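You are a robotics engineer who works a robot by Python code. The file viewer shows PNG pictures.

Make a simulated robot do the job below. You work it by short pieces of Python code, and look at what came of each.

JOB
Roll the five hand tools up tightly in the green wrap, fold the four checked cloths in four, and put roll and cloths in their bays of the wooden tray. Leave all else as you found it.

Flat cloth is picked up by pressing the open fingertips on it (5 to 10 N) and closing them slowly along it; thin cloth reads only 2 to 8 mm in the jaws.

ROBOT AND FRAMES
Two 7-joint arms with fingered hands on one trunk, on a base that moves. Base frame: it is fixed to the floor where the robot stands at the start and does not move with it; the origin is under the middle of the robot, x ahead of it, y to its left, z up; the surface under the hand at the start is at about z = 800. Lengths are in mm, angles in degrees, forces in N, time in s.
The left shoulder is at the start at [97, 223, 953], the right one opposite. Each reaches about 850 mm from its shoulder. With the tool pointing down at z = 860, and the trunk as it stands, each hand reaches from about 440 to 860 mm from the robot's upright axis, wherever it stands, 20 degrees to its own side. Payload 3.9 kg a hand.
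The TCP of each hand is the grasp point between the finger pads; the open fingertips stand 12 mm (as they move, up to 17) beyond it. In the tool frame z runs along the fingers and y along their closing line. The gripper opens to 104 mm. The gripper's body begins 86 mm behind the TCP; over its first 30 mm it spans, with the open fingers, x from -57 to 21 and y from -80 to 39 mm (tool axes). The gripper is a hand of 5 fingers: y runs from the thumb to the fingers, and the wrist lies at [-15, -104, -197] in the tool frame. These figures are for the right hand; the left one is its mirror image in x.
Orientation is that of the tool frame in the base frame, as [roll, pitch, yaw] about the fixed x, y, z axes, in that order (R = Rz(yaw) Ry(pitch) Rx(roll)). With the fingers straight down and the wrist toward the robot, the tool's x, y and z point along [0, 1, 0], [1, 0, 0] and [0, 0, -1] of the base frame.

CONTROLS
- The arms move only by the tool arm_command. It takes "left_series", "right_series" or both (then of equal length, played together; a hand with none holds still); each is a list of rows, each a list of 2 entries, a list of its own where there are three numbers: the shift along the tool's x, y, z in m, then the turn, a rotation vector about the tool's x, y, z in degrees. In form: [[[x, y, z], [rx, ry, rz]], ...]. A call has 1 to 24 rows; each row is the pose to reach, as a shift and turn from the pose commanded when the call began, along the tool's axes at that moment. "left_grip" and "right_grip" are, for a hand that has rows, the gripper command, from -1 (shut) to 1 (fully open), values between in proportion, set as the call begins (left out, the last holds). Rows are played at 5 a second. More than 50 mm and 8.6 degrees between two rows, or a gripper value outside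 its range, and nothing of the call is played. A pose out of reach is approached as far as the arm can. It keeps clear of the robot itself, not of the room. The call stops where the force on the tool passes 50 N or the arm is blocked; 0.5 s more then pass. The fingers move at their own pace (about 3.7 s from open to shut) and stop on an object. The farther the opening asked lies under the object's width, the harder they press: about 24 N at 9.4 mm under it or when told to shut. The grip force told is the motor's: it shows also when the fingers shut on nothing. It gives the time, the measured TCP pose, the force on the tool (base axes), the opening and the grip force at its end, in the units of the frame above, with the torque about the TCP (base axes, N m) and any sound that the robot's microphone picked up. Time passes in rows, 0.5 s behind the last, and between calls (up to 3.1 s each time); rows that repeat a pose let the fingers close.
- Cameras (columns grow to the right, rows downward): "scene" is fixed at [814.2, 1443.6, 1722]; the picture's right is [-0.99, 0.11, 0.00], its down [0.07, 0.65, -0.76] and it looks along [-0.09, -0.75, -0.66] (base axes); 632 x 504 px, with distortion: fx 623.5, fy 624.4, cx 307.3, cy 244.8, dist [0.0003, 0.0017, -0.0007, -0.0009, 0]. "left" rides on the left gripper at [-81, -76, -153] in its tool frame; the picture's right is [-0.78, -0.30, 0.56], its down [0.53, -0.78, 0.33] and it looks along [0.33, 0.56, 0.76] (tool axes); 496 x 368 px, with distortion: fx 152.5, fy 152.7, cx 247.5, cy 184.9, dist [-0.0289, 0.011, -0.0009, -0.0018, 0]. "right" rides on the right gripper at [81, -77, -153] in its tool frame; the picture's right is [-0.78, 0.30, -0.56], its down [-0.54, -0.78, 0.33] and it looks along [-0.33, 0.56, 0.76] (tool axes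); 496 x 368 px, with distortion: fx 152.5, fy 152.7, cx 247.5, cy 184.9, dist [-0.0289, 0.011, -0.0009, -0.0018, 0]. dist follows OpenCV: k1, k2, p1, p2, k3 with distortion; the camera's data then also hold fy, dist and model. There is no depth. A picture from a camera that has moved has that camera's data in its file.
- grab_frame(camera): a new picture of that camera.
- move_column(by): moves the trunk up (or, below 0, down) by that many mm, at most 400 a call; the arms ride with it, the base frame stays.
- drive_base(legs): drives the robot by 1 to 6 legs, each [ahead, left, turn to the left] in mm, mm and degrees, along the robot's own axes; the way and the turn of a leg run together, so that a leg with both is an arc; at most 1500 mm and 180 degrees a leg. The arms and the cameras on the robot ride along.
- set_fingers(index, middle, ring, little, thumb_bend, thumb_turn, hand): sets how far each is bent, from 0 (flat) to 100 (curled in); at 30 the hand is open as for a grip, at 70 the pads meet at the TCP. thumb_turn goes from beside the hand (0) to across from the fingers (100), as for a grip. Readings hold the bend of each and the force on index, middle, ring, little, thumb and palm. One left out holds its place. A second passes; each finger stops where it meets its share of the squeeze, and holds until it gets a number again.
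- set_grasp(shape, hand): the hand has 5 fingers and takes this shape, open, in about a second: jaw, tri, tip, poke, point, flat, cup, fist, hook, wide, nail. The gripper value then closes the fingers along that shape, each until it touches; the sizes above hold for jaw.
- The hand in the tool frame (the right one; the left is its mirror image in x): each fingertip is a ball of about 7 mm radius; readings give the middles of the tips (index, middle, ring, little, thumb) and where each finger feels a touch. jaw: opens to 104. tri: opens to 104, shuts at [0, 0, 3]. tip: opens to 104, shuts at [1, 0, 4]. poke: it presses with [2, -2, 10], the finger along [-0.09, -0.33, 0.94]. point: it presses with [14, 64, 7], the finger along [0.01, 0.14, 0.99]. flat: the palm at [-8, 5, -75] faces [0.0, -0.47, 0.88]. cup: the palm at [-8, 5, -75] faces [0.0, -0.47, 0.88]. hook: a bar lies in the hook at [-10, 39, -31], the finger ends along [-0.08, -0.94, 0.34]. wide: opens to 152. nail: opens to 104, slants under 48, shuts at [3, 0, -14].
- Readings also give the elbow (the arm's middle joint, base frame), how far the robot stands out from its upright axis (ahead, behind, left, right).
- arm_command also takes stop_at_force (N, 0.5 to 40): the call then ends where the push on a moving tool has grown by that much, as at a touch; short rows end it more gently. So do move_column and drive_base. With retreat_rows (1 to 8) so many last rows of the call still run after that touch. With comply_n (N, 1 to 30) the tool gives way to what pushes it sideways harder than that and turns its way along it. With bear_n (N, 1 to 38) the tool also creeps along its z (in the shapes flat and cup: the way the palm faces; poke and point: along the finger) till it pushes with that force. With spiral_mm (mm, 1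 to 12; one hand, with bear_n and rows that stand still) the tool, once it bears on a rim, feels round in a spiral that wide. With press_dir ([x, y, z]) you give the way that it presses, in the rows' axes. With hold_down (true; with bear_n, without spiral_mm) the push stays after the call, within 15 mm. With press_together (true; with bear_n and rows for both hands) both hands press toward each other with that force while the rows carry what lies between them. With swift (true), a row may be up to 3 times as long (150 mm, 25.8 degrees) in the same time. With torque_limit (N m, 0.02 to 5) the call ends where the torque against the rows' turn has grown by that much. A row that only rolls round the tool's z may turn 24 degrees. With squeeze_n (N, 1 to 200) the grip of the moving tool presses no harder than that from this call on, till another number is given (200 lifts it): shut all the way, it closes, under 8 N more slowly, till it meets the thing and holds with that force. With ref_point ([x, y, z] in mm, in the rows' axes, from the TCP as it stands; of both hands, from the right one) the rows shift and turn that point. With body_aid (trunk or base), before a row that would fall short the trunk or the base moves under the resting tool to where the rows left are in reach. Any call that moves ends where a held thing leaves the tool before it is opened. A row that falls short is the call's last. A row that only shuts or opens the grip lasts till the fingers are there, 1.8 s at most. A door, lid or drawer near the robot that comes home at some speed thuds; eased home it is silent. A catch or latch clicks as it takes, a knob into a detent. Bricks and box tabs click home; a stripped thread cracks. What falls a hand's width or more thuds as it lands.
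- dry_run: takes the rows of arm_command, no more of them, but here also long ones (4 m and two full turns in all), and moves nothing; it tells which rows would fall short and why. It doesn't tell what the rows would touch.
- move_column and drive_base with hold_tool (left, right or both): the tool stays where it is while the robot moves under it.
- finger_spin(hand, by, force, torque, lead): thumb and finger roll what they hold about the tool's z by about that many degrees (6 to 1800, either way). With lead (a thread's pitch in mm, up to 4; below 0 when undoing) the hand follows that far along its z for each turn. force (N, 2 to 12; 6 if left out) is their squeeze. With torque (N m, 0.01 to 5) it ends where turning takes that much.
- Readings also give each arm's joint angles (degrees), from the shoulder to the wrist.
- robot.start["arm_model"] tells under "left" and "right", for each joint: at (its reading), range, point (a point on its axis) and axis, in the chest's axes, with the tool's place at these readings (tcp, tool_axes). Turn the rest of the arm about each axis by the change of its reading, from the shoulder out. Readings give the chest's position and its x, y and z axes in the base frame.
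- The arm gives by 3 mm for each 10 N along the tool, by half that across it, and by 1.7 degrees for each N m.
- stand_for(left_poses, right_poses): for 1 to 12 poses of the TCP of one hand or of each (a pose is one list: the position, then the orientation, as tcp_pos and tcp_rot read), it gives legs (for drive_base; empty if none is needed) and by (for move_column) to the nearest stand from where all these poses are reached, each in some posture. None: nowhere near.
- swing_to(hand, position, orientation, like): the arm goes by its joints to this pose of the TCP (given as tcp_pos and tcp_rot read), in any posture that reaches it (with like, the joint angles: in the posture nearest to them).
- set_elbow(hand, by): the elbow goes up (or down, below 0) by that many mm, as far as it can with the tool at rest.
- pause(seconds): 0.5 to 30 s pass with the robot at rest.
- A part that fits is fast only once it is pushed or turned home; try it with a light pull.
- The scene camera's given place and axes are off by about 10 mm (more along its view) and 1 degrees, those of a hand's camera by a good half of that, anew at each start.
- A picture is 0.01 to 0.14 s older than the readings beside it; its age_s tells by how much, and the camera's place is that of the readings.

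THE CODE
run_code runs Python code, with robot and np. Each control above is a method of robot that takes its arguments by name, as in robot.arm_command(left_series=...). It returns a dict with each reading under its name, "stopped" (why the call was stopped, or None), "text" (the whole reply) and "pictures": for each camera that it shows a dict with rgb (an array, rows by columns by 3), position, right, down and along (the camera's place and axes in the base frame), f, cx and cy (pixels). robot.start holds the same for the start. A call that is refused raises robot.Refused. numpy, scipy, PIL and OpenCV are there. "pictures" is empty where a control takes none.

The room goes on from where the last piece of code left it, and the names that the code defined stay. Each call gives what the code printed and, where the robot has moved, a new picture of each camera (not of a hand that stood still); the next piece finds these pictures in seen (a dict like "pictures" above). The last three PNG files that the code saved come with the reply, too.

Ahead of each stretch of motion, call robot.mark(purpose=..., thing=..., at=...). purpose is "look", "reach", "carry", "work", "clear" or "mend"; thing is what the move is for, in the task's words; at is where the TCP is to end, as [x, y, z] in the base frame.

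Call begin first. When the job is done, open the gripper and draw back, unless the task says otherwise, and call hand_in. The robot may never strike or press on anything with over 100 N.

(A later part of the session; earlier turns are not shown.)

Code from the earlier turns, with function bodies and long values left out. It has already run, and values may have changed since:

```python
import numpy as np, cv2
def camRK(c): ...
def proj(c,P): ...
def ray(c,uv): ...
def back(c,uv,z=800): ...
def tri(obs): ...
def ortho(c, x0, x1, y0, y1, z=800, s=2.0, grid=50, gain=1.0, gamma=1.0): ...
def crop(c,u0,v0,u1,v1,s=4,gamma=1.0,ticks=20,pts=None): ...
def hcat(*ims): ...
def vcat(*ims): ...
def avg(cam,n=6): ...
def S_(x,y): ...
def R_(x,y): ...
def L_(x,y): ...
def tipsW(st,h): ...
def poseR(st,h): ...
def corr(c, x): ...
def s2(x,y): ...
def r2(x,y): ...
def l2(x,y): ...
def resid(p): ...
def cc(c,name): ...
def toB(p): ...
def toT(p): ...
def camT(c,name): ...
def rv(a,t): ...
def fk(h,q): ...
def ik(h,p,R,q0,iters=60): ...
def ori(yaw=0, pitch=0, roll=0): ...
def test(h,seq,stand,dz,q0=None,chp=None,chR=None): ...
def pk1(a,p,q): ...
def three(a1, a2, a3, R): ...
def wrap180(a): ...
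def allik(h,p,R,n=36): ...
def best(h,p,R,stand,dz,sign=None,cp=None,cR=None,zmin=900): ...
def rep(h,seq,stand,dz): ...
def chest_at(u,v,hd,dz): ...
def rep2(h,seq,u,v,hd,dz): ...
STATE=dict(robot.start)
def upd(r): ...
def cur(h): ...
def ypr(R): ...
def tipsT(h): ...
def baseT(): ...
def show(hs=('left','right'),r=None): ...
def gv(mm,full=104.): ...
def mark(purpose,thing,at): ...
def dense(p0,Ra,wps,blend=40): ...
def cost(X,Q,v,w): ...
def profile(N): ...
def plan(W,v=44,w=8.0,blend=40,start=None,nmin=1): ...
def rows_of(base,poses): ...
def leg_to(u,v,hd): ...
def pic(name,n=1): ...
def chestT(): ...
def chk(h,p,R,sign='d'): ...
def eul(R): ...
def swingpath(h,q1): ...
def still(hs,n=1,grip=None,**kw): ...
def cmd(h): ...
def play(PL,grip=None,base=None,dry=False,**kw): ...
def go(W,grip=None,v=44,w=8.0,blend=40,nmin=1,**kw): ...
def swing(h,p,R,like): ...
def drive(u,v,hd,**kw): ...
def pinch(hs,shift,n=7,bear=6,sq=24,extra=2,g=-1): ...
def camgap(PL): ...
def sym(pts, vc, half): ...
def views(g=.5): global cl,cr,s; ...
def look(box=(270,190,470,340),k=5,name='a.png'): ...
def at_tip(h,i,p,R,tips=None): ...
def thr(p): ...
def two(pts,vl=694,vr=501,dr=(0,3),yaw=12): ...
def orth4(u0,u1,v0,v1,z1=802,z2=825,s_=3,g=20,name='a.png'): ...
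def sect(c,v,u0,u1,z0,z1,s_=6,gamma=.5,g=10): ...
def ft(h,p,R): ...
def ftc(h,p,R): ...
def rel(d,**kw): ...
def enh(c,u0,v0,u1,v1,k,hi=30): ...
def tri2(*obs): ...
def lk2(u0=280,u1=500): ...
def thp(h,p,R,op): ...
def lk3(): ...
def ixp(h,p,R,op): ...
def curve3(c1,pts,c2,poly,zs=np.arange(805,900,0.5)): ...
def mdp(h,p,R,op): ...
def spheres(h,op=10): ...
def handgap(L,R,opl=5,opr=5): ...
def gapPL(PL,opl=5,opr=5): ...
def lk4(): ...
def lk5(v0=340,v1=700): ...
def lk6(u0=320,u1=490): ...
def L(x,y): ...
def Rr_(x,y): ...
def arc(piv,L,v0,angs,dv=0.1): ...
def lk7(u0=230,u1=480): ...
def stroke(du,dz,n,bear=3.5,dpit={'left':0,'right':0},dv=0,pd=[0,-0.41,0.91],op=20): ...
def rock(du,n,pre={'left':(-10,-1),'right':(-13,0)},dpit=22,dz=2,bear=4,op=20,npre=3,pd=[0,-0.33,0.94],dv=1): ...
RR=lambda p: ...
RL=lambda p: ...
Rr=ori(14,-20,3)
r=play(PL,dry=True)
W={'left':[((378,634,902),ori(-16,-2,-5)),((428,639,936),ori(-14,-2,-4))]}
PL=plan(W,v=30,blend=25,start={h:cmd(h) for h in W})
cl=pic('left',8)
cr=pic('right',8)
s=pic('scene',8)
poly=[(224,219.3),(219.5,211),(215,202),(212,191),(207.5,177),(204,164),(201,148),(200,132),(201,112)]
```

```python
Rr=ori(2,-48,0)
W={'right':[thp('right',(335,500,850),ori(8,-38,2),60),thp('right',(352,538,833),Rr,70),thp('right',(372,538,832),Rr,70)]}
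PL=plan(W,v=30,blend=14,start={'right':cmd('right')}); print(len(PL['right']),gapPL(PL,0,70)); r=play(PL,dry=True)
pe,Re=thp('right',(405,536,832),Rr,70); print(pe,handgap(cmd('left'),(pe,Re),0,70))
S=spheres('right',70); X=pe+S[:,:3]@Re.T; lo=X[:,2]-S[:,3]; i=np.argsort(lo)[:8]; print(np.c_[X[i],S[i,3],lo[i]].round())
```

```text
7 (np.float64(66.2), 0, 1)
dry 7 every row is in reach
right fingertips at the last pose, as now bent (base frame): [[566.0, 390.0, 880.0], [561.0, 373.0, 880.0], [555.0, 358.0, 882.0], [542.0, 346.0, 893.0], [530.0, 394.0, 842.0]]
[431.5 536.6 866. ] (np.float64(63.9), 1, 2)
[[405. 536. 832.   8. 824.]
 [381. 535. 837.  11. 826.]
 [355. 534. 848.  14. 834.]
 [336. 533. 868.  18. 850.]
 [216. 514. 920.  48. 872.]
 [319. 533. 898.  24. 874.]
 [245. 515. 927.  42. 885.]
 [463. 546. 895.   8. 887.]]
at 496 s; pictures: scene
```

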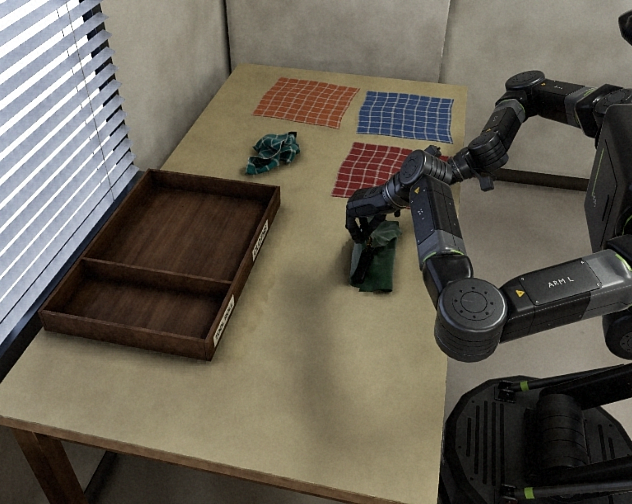

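```python
mark('mend','green wrap (slipped corner)',pe)
play(PL,grip={'right':gv(70)})
print(tipsT('right')[[0,1,4]])
cl=pic('left',6); cr=pic('right',6); s=pic('scene',6)
vcat(hcat(crop(cl,260,130,440,270,s=5,gamma=.4,ticks=10),crop(cr,170,130,350,270,s=5,gamma=.42,ticks=10)),crop(s,345,205,415,270,s=12,gamma=.45,ticks=10)).save('a.png')
```

```text
right T [397.9 539.1 863.7] ypr [  2.3 -47.9  -0.4] F [-1.9  0.1 -1.3] gap 72.4 gf 0.0 ff [0.0, 0.0, 0.1, 0.1, 0.1, 0.0] q [ 50.  33. -85. 124. -37. -86.  86.]
[[428.8 546.6 891.3]
 [428.8 529.  892.4]
 [371.1 538.2 829.7]]
at 498 s; pictures: scene, right, a.png
```

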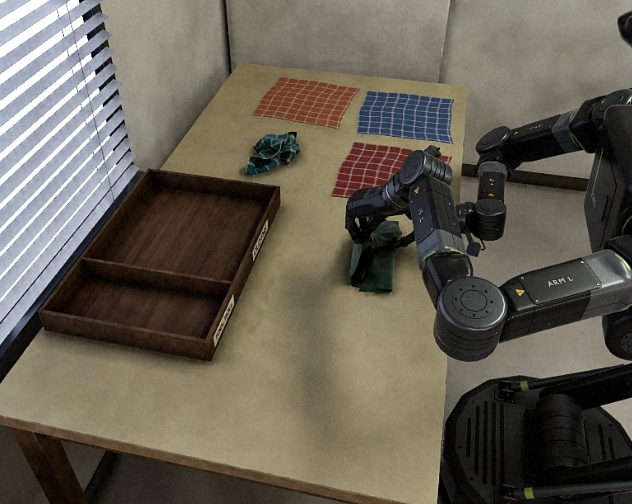

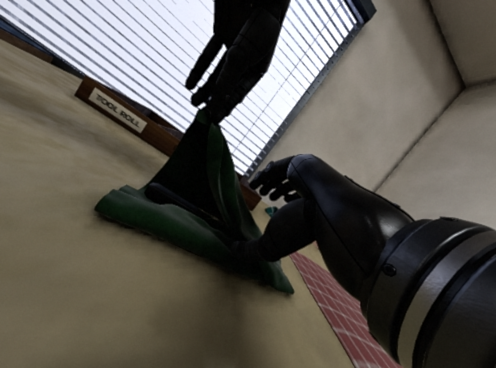

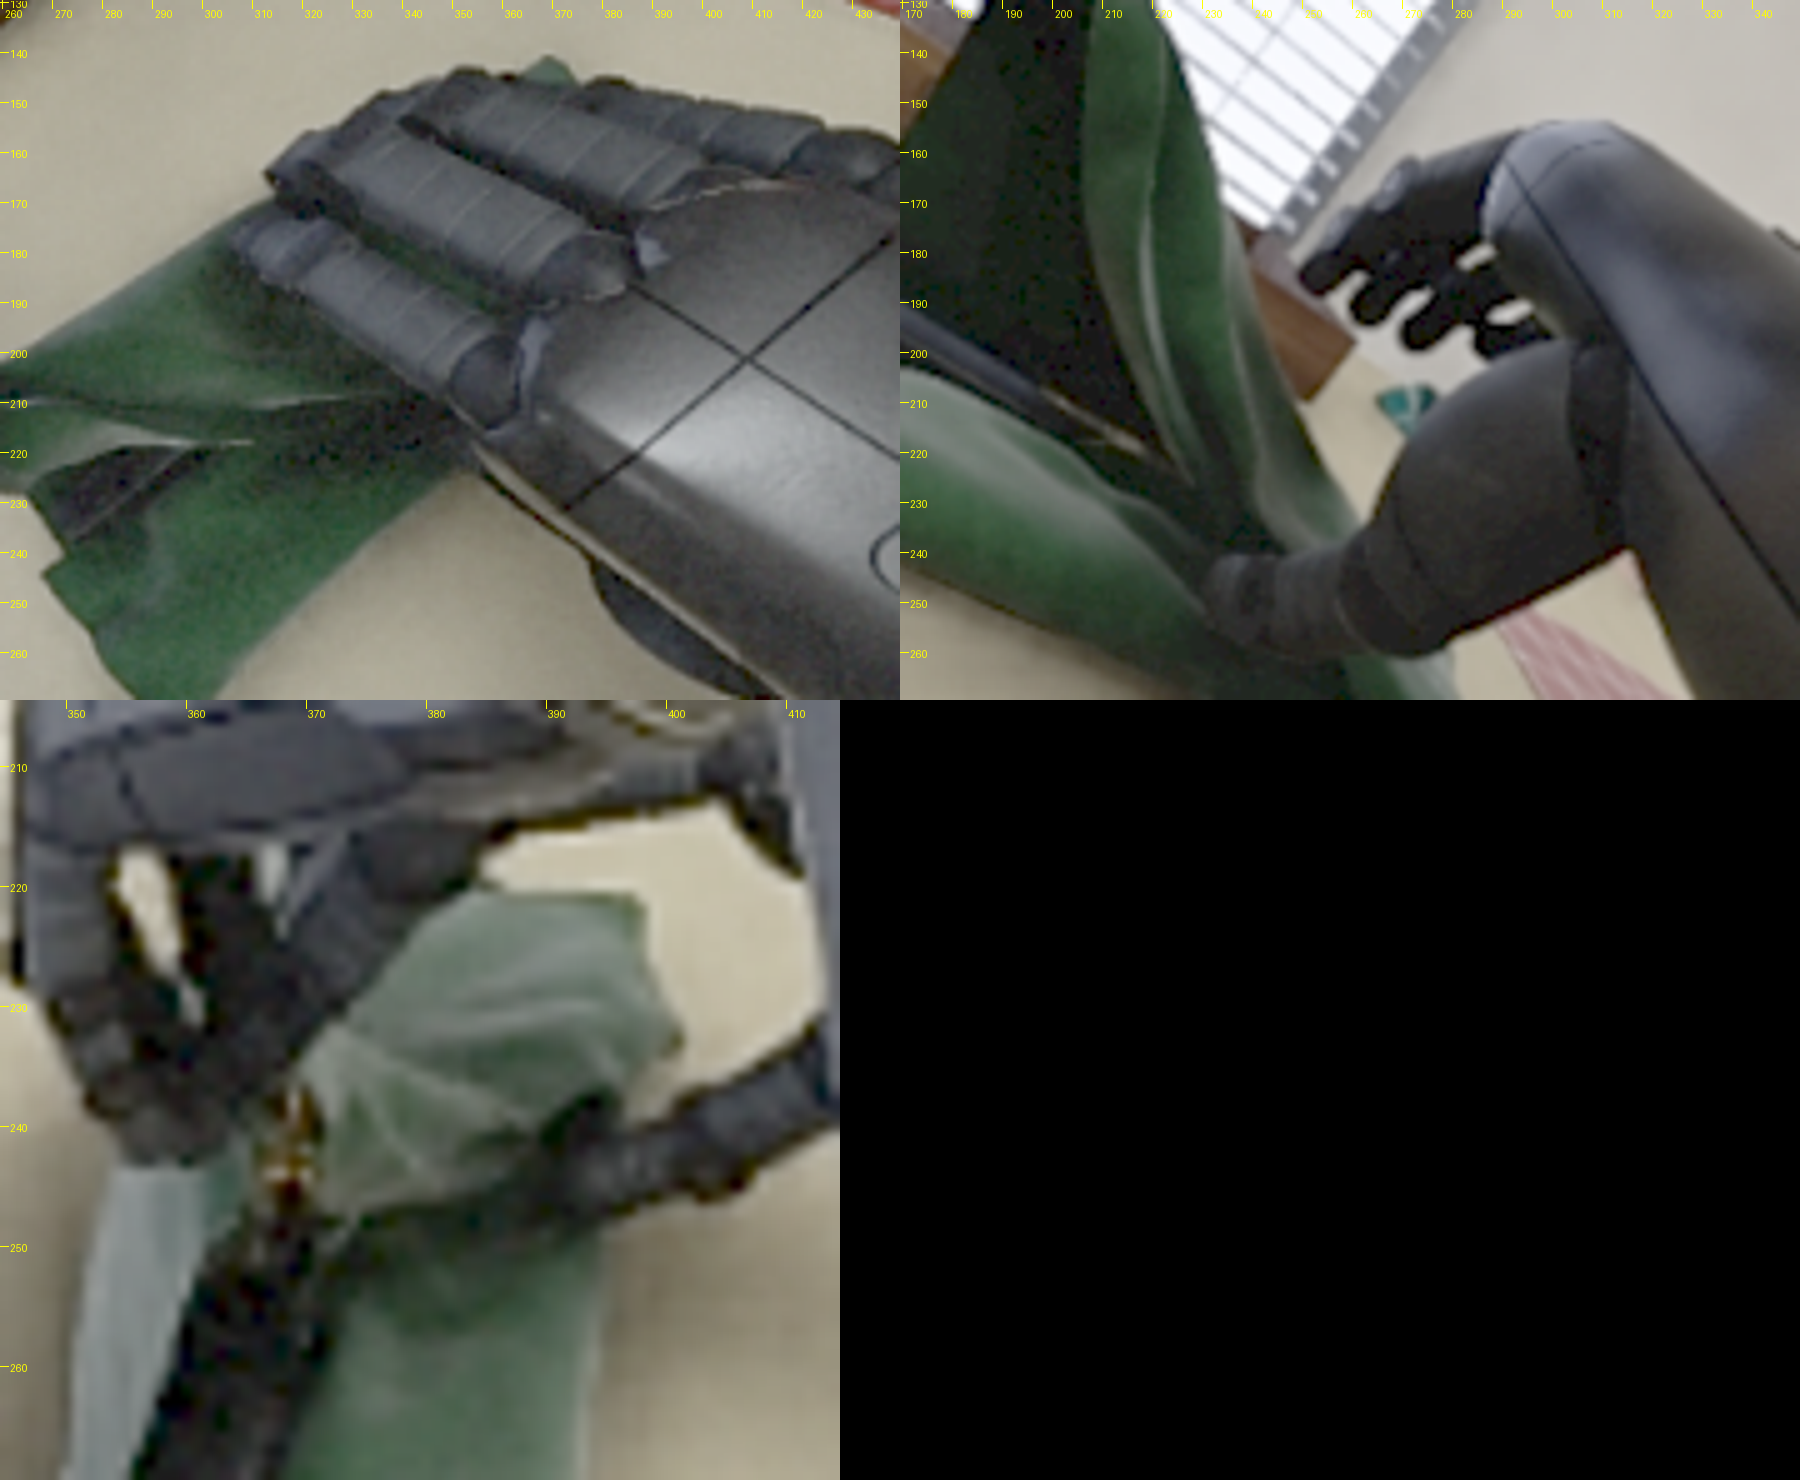

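```python
p,R=cmd('right')
PL=plan({'right':[(p+np.array([33,-6,1.]),R)]},v=12,start={'right':(p,R)})
play(PL); print(tipsT('right')[[0,1,4]])
cr=pic('right',6); s=pic('scene',6)
hcat(crop(cr,170,130,350,290,s=5,gamma=.42,ticks=10),crop(s,345,205,415,270,s=12,gamma=.45,ticks=10)).save('a.png')
```

```text
right T [431.4 532.7 863.7] ypr [  2.3 -47.8  -0.4] F [-1.7  0.2 -1.2] gap 72.4 gf 0.0 ff [0.0, 0.0, 0.0, 0.0, 0.1, 0.0] q [ 53.  34. -83. 119. -34. -81.  87.]
[[462.4 540.1 891.2]
 [462.4 522.5 892.3]
 [404.6 531.8 829.7]]
at 500 s; pictures: scene, right, a.png
```

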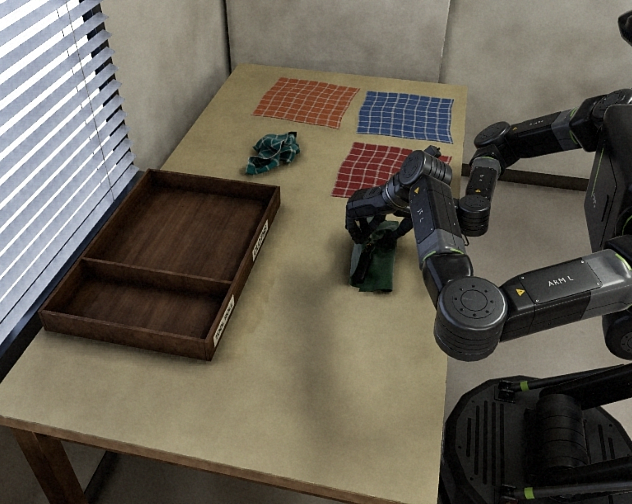

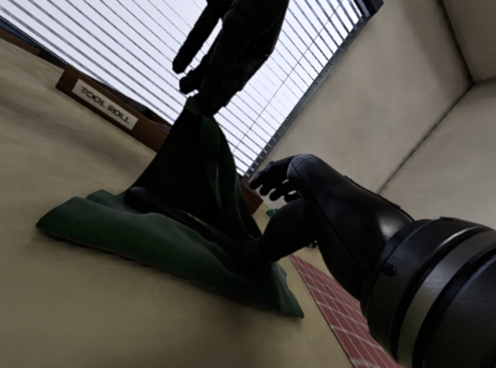

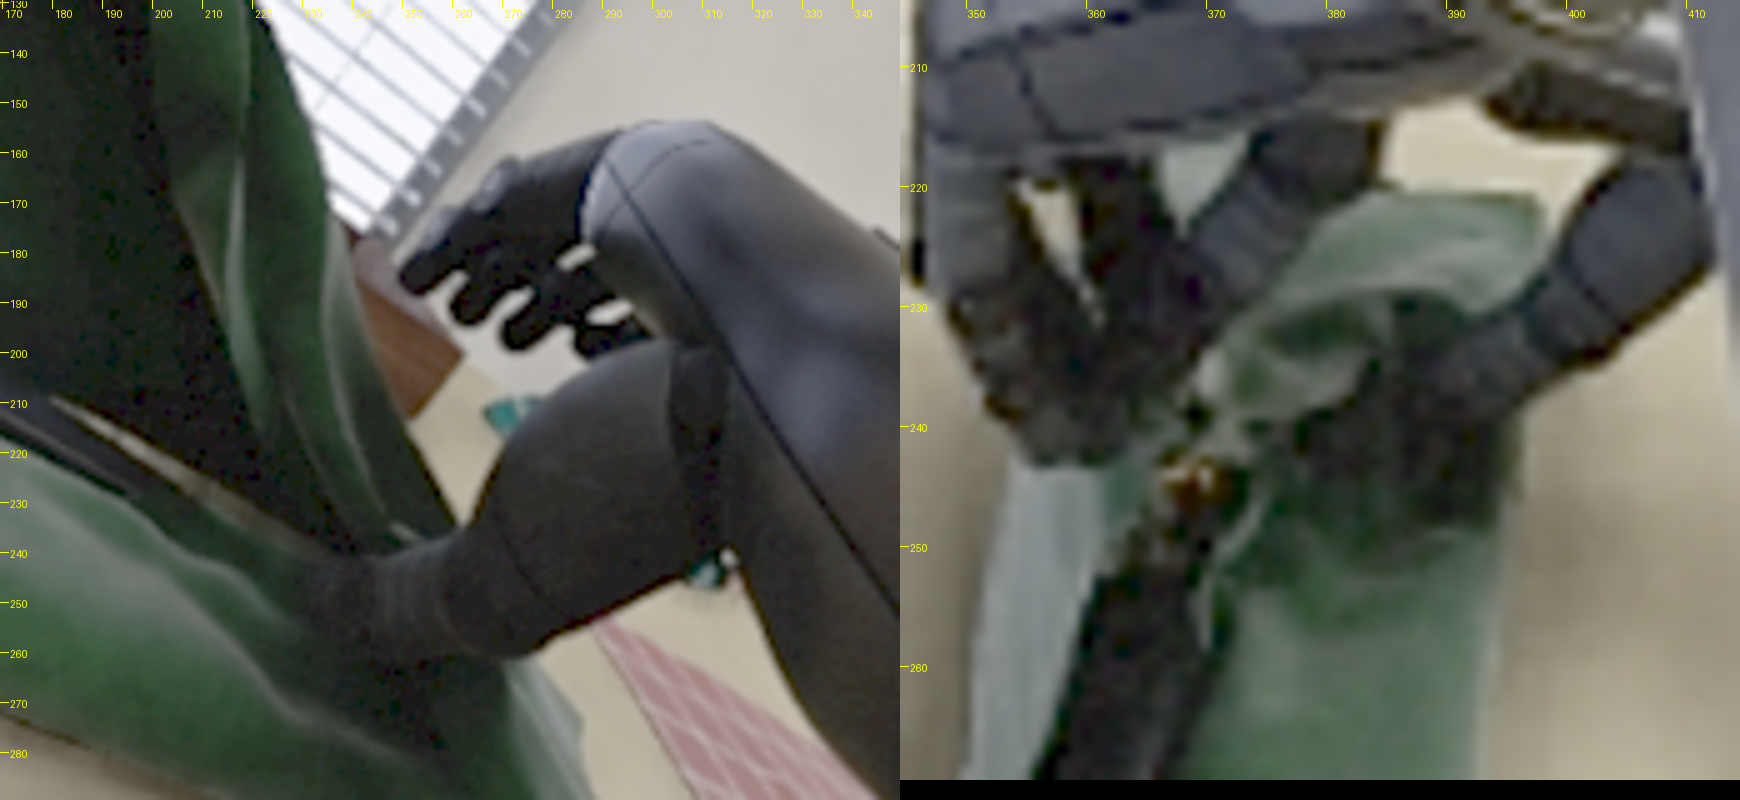

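```python
cl=pic('left',8); cr=pic('right',8); s=pic('scene',8)
t=tipsT('right')[4]
P=np.array([t,t+[0,0,15],t+[15,0,0],t+[0,-15,0],t+[0,0,30],t+[30,0,30]])
for c in (cl,cr,s): print(proj(c,P).round(1).tolist())
vcat(hcat(crop(cl,270,160,370,240,s=9,gamma=.33,ticks=10),crop(cr,200,180,300,270,s=9,gamma=.33,ticks=10)),crop(s,360,215,410,255,s=16,gamma=.38,ticks=5)).save('a.png')
```

```text
[[337.5, 198.9], [337.0, 195.5], [329.8, 192.7], [345.1, 192.4], [336.6, 191.8], [320.2, 179.2]]
[[235.5, 249.1], [243.8, 238.6], [234.2, 240.7], [246.5, 254.8], [252.3, 227.8], [247.3, 215.1]]
[[381.2, 240.7], [381.7, 235.6], [374.6, 239.8], [382.1, 236.6], [382.2, 230.4], [369.0, 228.5]]
at 500 s; pictures: a.png
```

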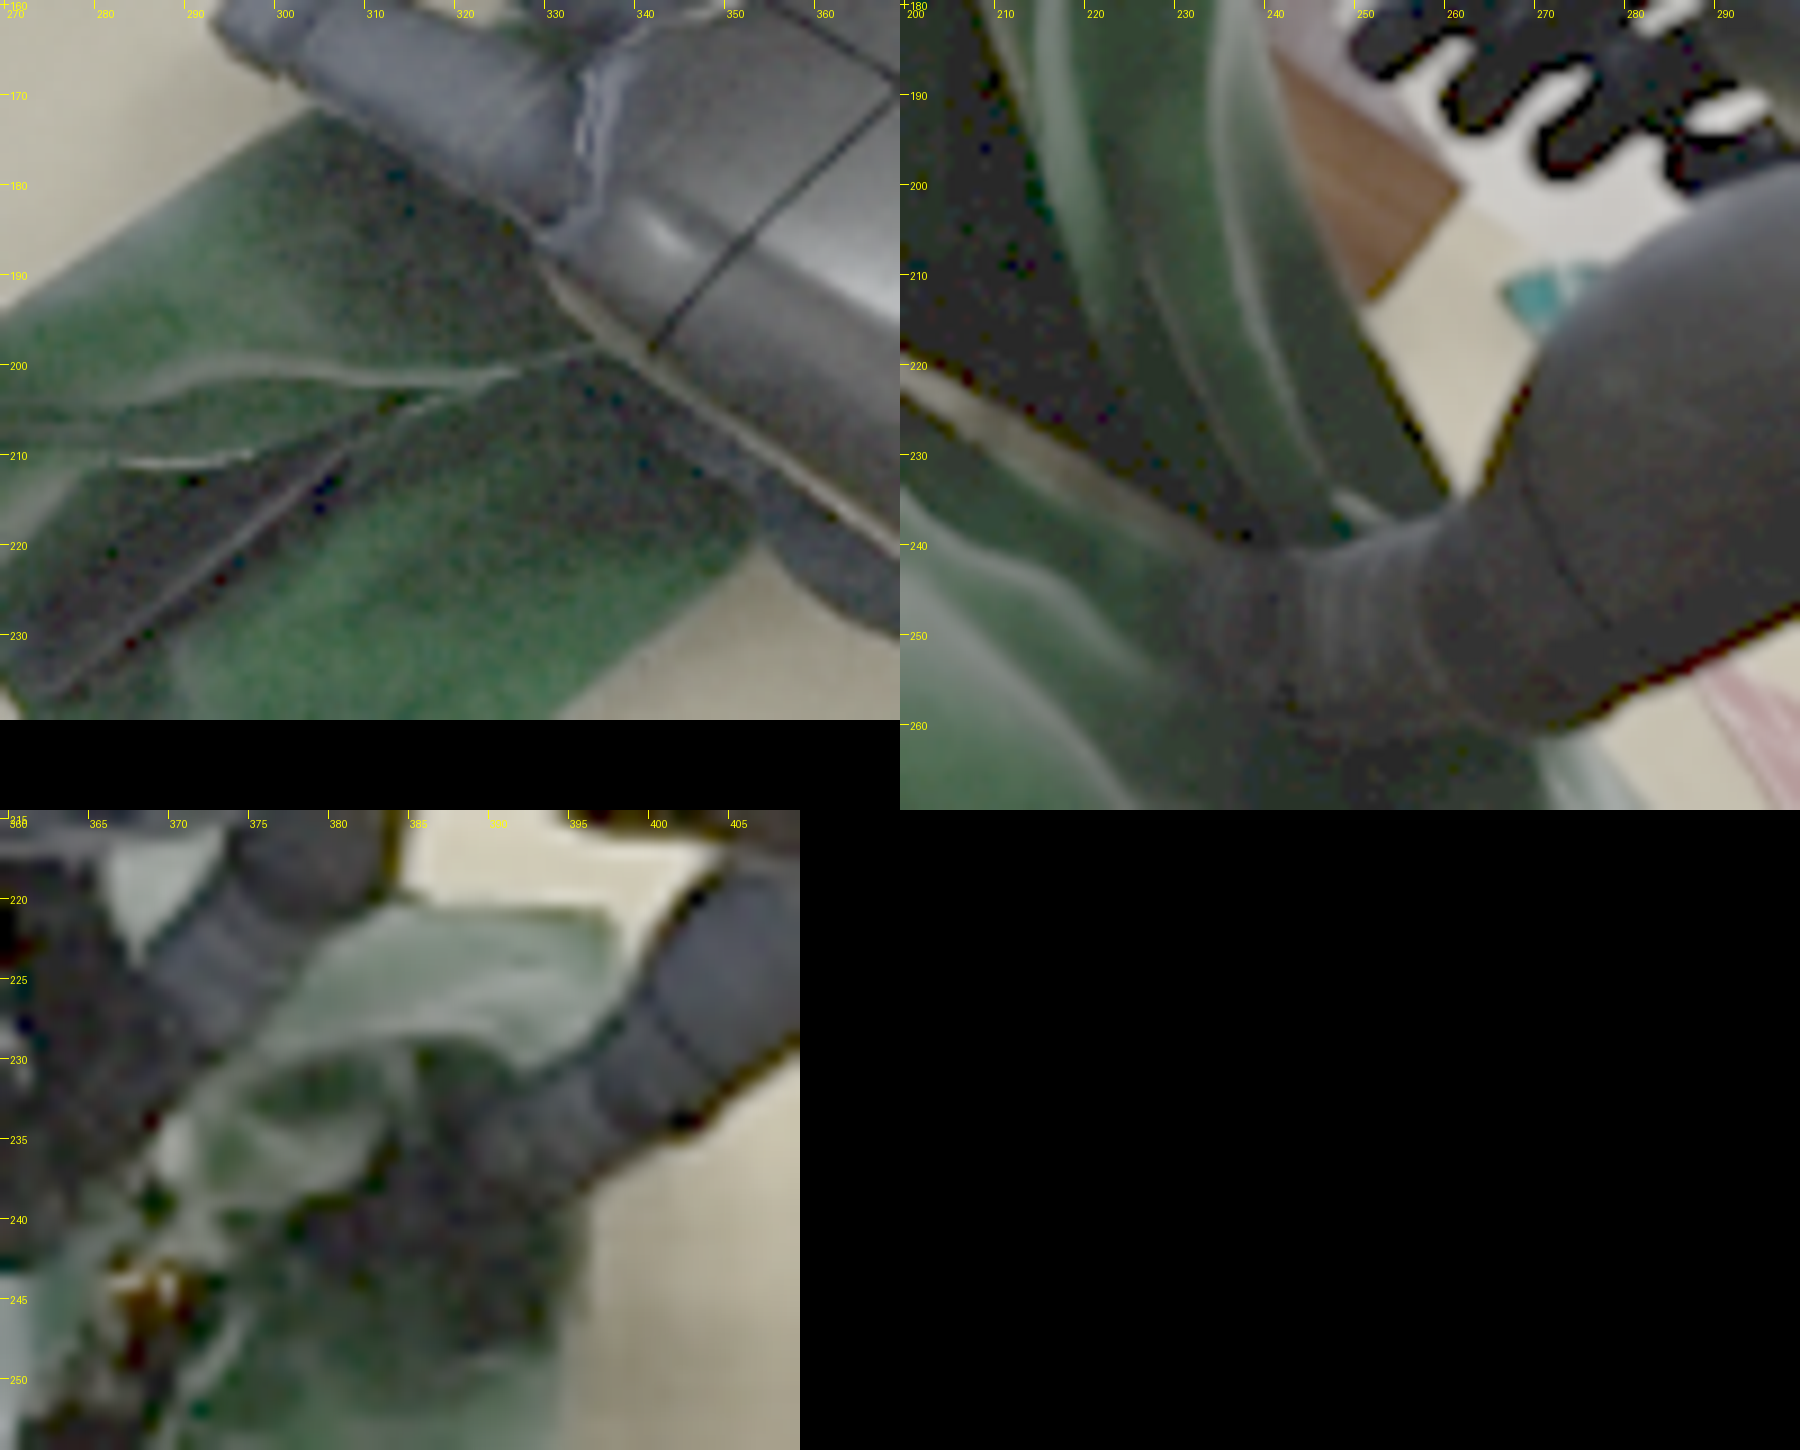

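```python
p,R=cmd('right')
n=13
rows=[(p+R@np.array([0,-22*min(1,(i+1)/n),0]),R) for i in range(n+3)]
play({'right':rows},grip={'right':-1},squeeze_n=12); print(STATE['right_fingertips'])
cl=pic('left',6); cr=pic('right',6); s=pic('scene',6)
vcat(hcat(crop(cl,260,130,440,270,s=5,gamma=.36,ticks=0),crop(cr,170,130,350,290,s=5,gamma=.36,ticks=0)),crop(s,345,205,415,270,s=12,gamma=.42,ticks=0)).save('a.png')
```

```text
right T [415.9 532.4 847.8] ypr [  2.3 -47.8  -0.4] F [-1.8  0.3 -1.1] gap 0.0 gf 12.1 ff [0.0, 0.1, 0.1, 0.0, 0.0, 0.1] q [ 50.  34. -84. 119. -37. -82.  88.]
[[3.1, 3.0, 3.9], [-10.2, 0.5, 3.9], [-28.6, -1.0, 0.6], [-43.1, 2.1, -11.9], [-1.8, -10.7, 3.9]]
at 503 s; pictures: scene, right, a.png
```

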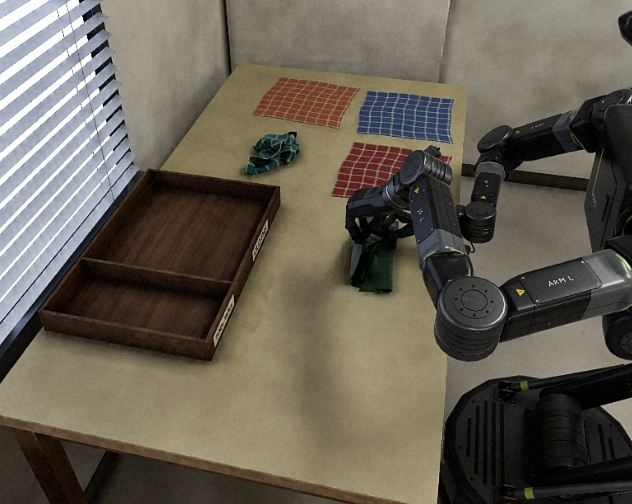

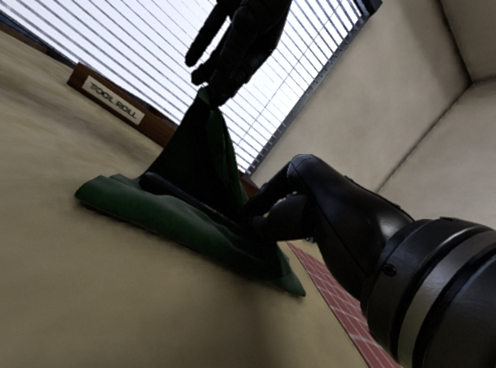

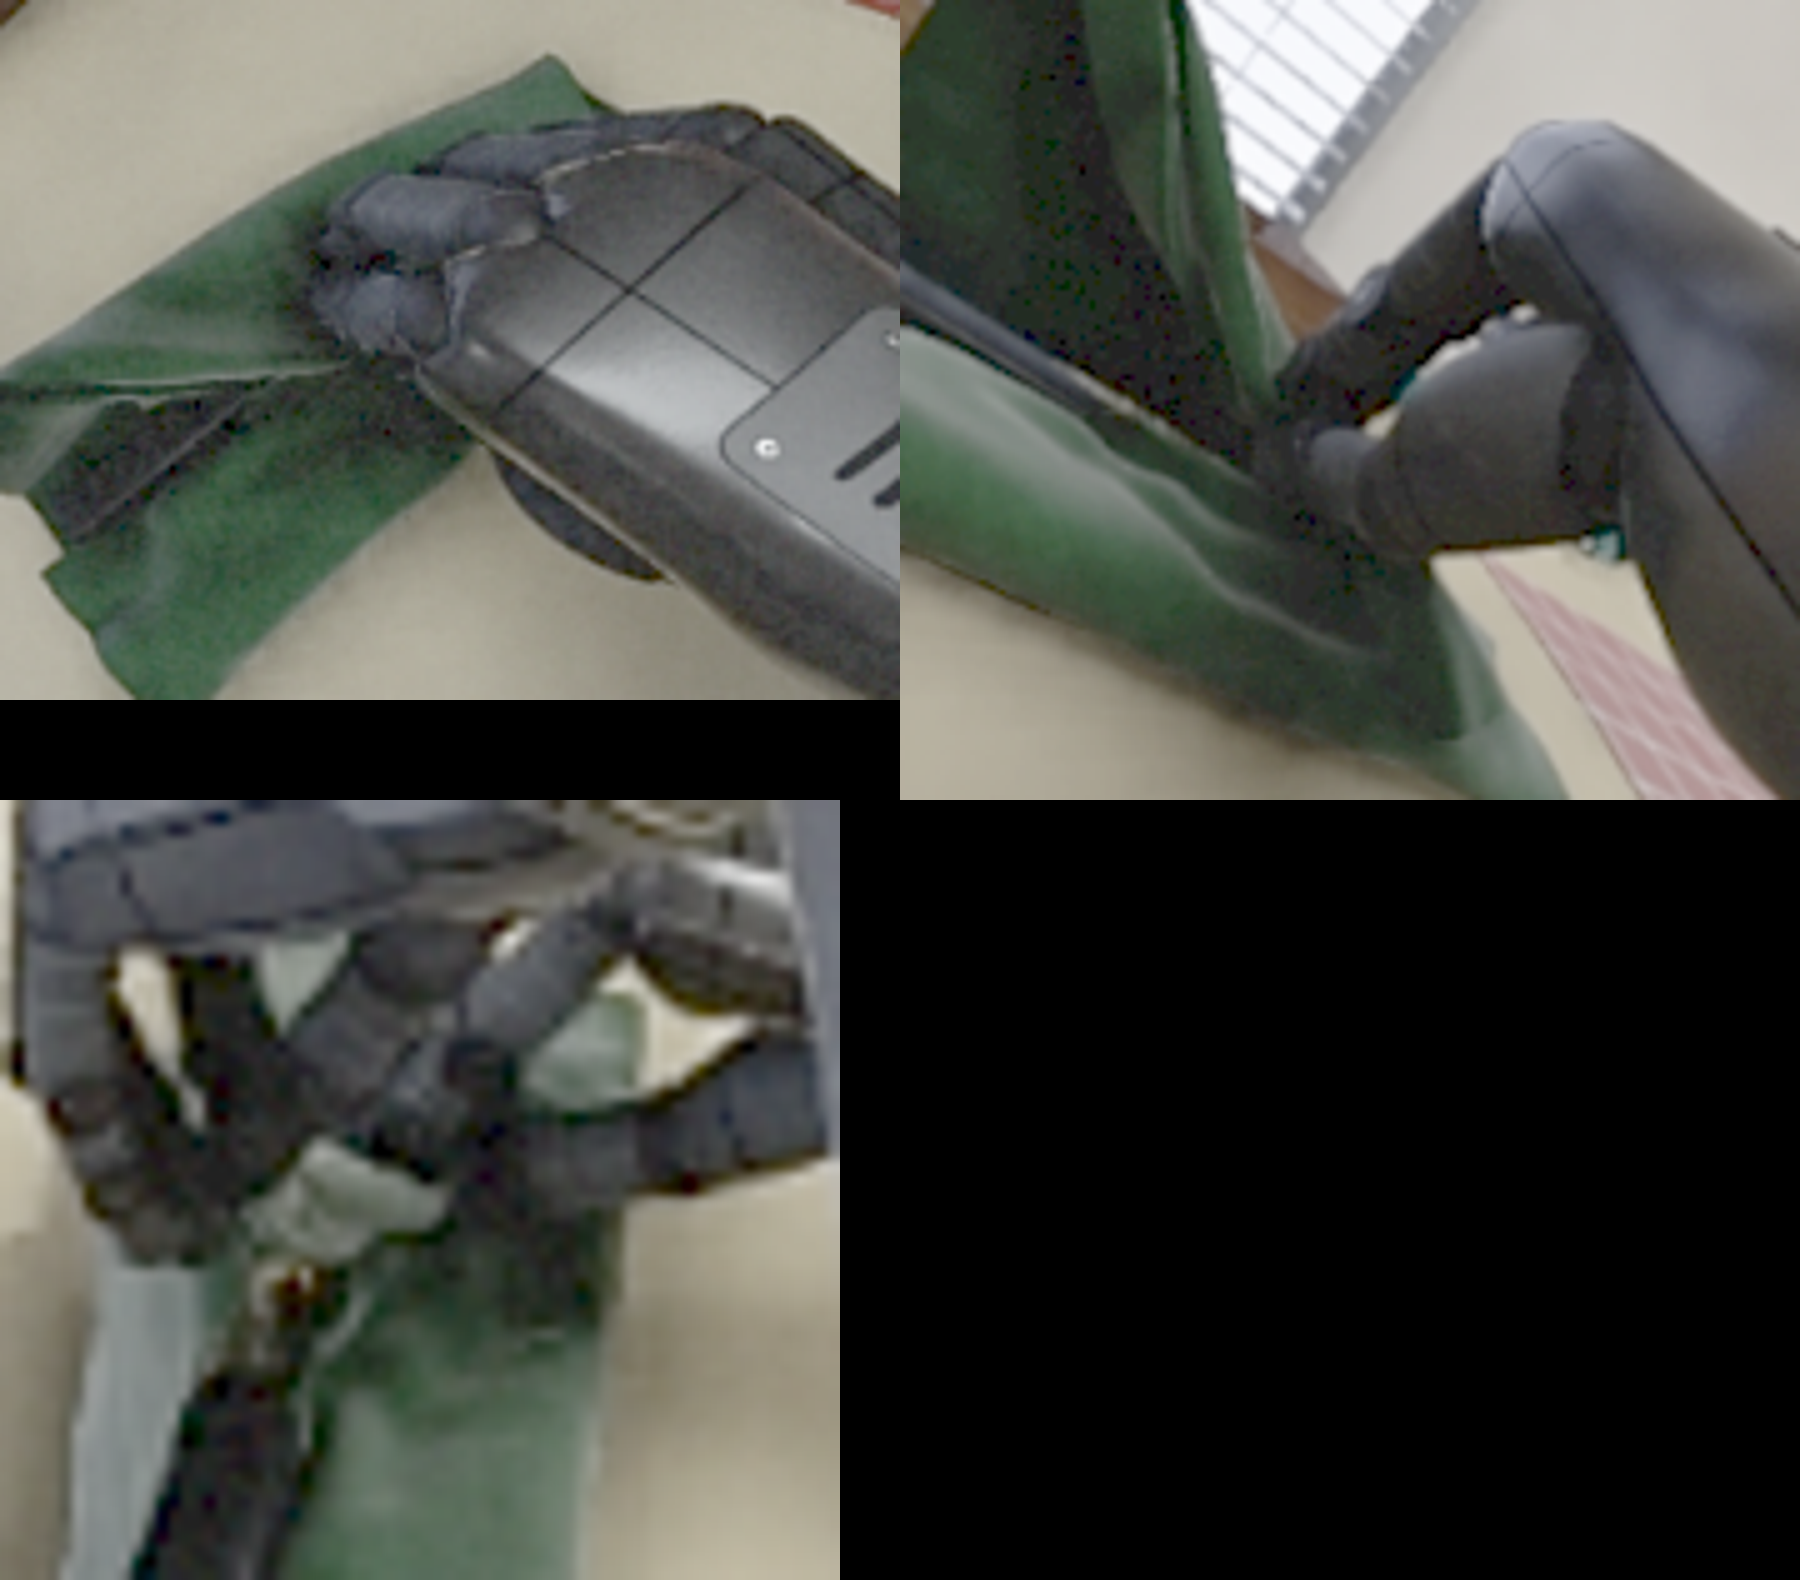

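```python
W={'right':[((430,520,878),ori(12,-40,2)),((446,507,912),ori(20,-32,4))],'left':[((440,638,936),ori(-16,-2,-4))]}
PL=plan(W,v=20,blend=20,start={h:cmd(h) for h in W}); print(len(PL['left']),gapPL(PL,0,0))
mark('mend','green wrap (gather the tools)',(446,507,912))
play(PL); print(STATE['left_fingertips'],STATE['right_fingertips'])
def lk8(u0=330,u1=520):
    lk6(u0,u1)
    hcat(crop(cl,230,110,450,310,s=4.1,gamma=.38,ticks=0),crop(cr,60,100,330,340,s=3.4,gamma=.42,ticks=0)).save('b.png')
lk8()
```

```text
6 (np.float64(79.4), 0, 2)
right T [445.3 507.2 909.6] ypr [ 20.1 -31.7   3.5] F [-1.1 -0.1 -1.3] gap 0.0 gf 12.1 ff [0.0, 0.1, 0.1, 0.0, 0.0, 0.0] q [ 72.  50. -81. 122.  10. -51.  75.]
left T [439.8 637.4 935.5] ypr [-16.1  -1.9  -4.1] F [0.  0.2 0. ] gap 0.0 gf 14.9 ff [0.1, 0.1, 0.0, 0.0, 0.0, 0.1] q [ 87.  32. -78. 106.  55. -76.  60.]
[[-3.3, 2.3, 4.1], [12.8, 4.6, 7.2], [26.2, -0.8, 1.0], [43.2, 1.4, -11.9], [3.7, -1.0, 1.2]] [[3.1, 3.0, 3.9], [-10.2, 0.5, 3.9], [-28.6, -1.0, 0.6], [-43.1, 2.1, -11.9], [-1.8, -10.7, 3.9]]
at 505 s; pictures: scene, right, left, a.png, b.png
```

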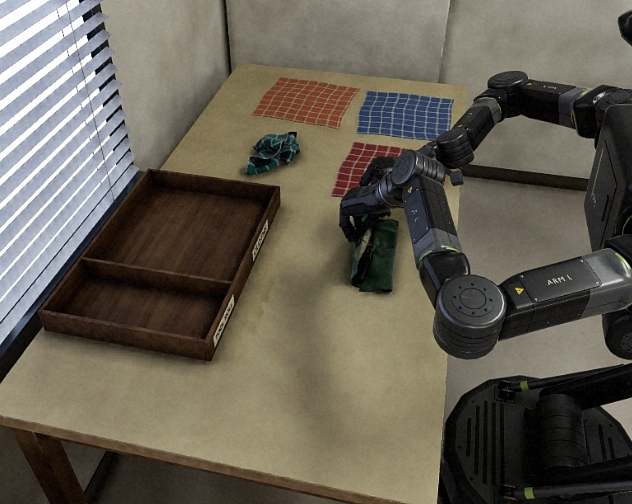

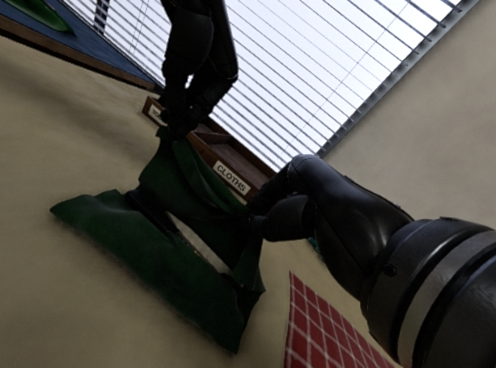

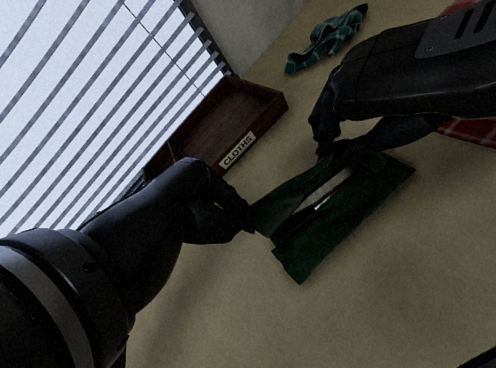

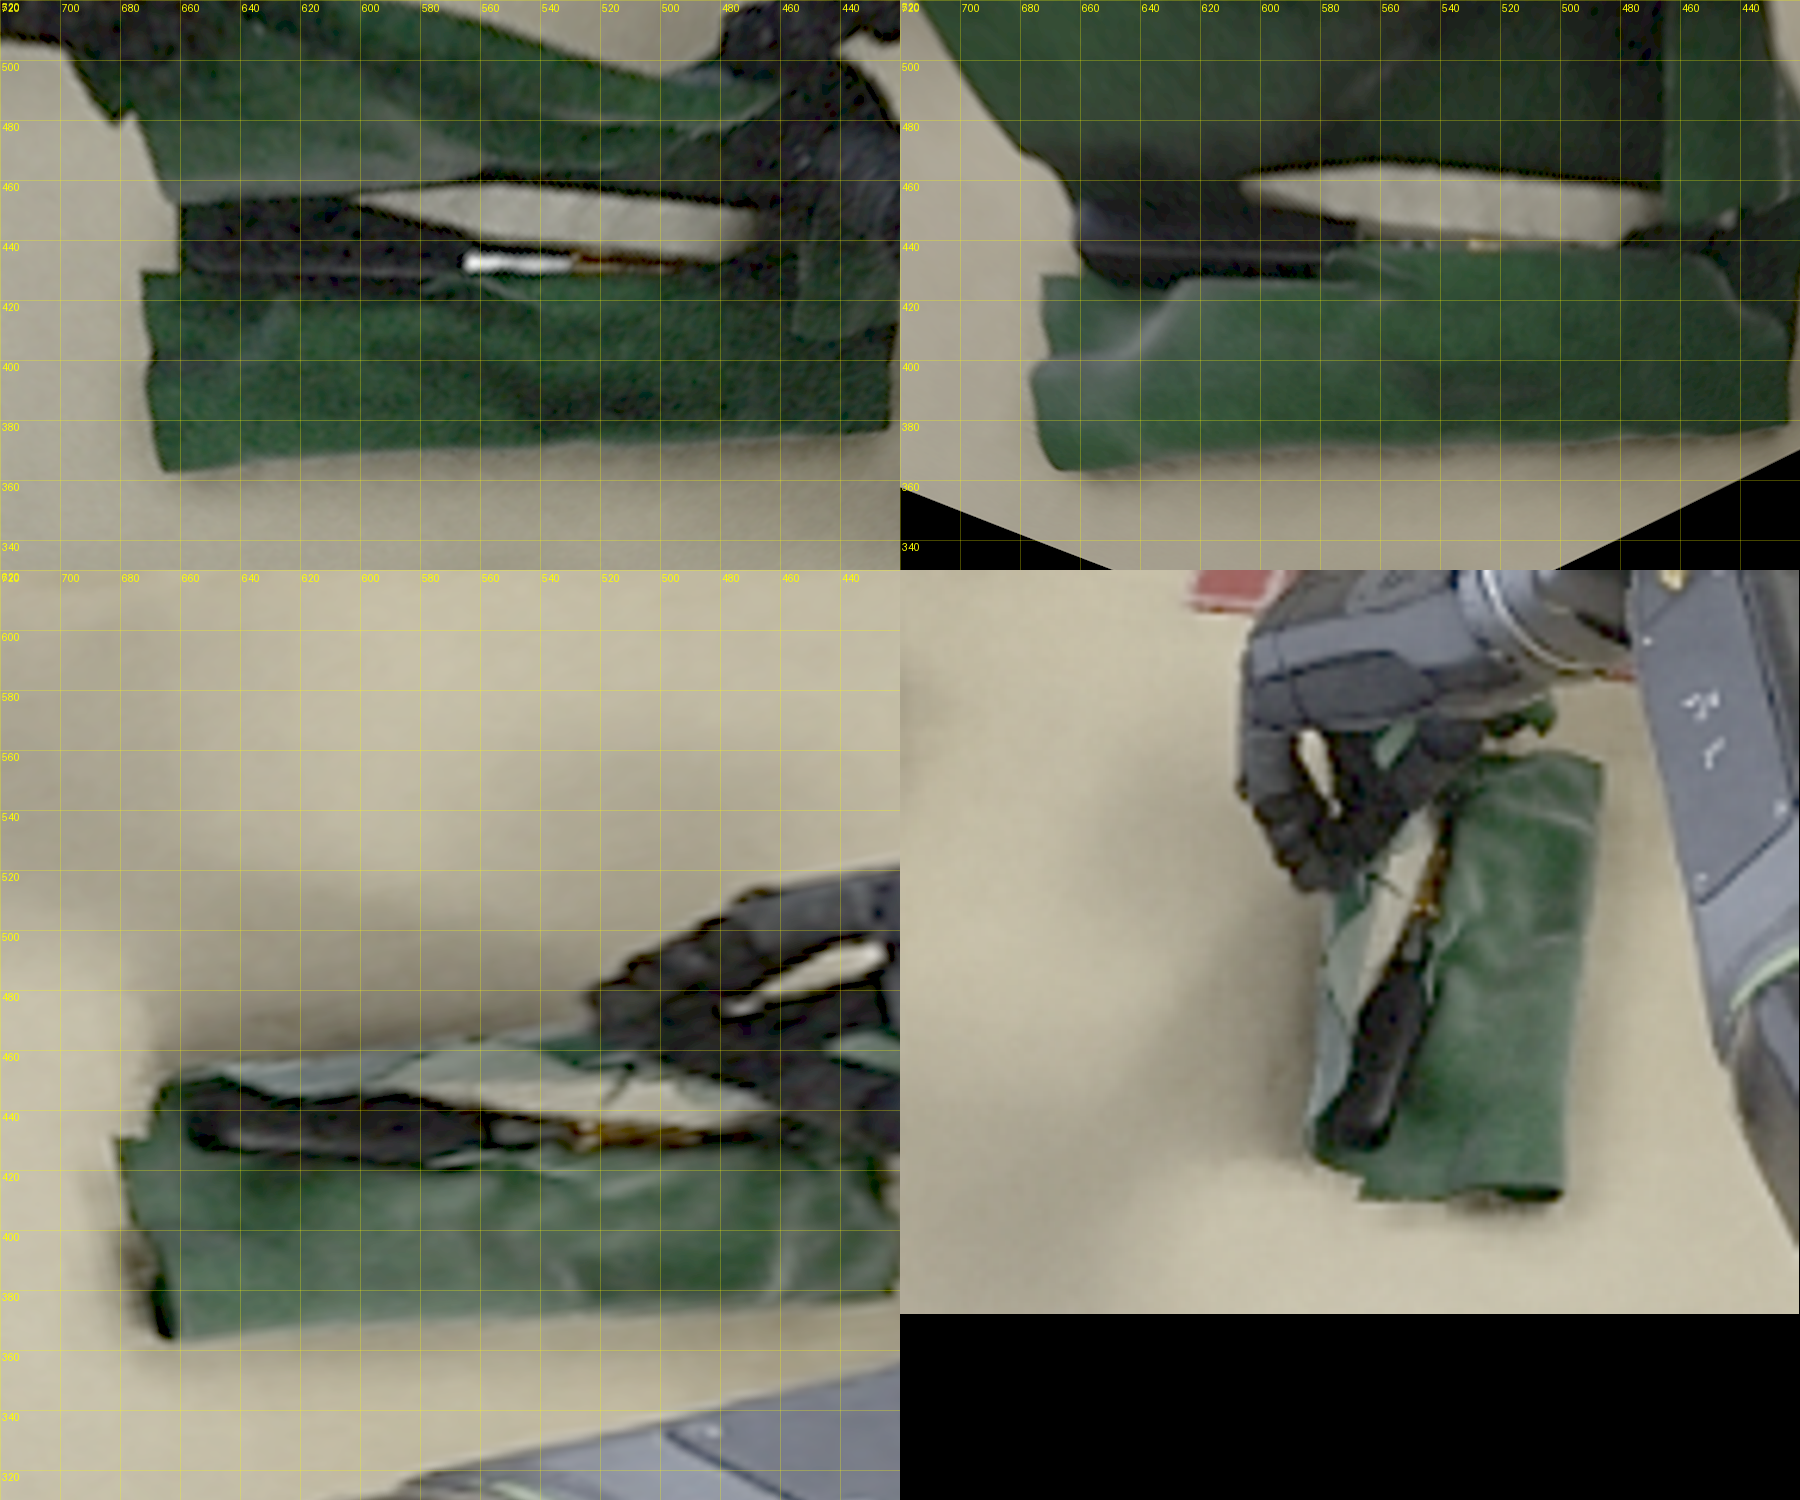

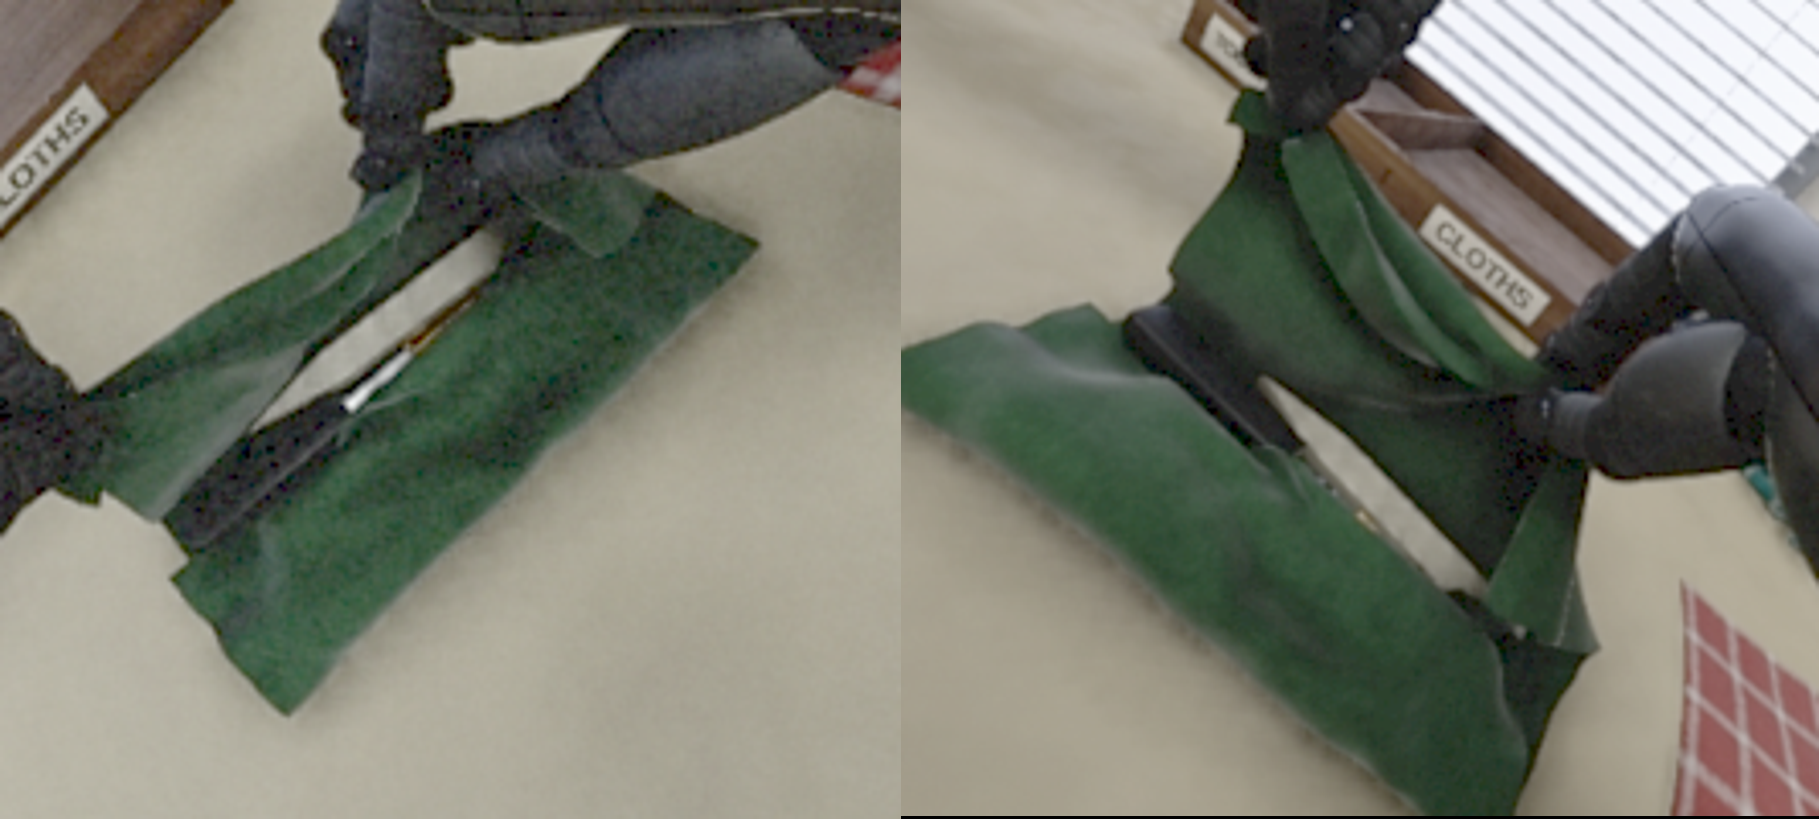

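```python
W={'right':[((444,506,930),ori(20,-31,4)),((434,505,944),ori(20,-30,4))],'left':[((438,637,952),ori(-16,-2,-4)),((428,637,964),ori(-16,-2,-4))]}
PL=plan(W,v=12,blend=20,start={h:cmd(h) for h in W}); print(len(PL['left']),gapPL(PL,0,0))
mark('mend','green wrap (gather the tools)',(434,505,944))
play(PL); print(STATE['left_fingertips'],STATE['right_fingertips'])
lk8()
```

```text
5 (np.float64(76.2), 34, 34)
right T [433.7 505.2 941.1] ypr [ 20.  -30.1   4. ] F [-1.  -0.  -1.8] gap 0.0 gf 12.2 ff [0.0, 0.0, 0.0, 0.0, 0.0, 0.0] q [ 76.  52. -80. 126.  19. -54.  72.]
left T [428.  637.  963.7] ypr [-16.1  -1.9  -4.1] F [ 0.2  0.2 -0.2] gap 0.0 gf 15.2 ff [0.0, 0.0, 0.0, 0.0, 0.0, 0.1] q [ 90.  32. -76. 108.  58. -79.  61.]
[[-3.3, 2.3, 4.1], [12.8, 4.6, 7.2], [26.2, -0.8, 1.0], [43.2, 1.4, -11.9], [3.7, -1.0, 1.2]] [[3.1, 3.0, 3.9], [-10.2, 0.5, 3.9], [-28.6, -1.0, 0.6], [-43.1, 2.1, -11.9], [-1.8, -10.7, 3.9]]
at 506 s; pictures: scene, right, left, a.png, b.png
```

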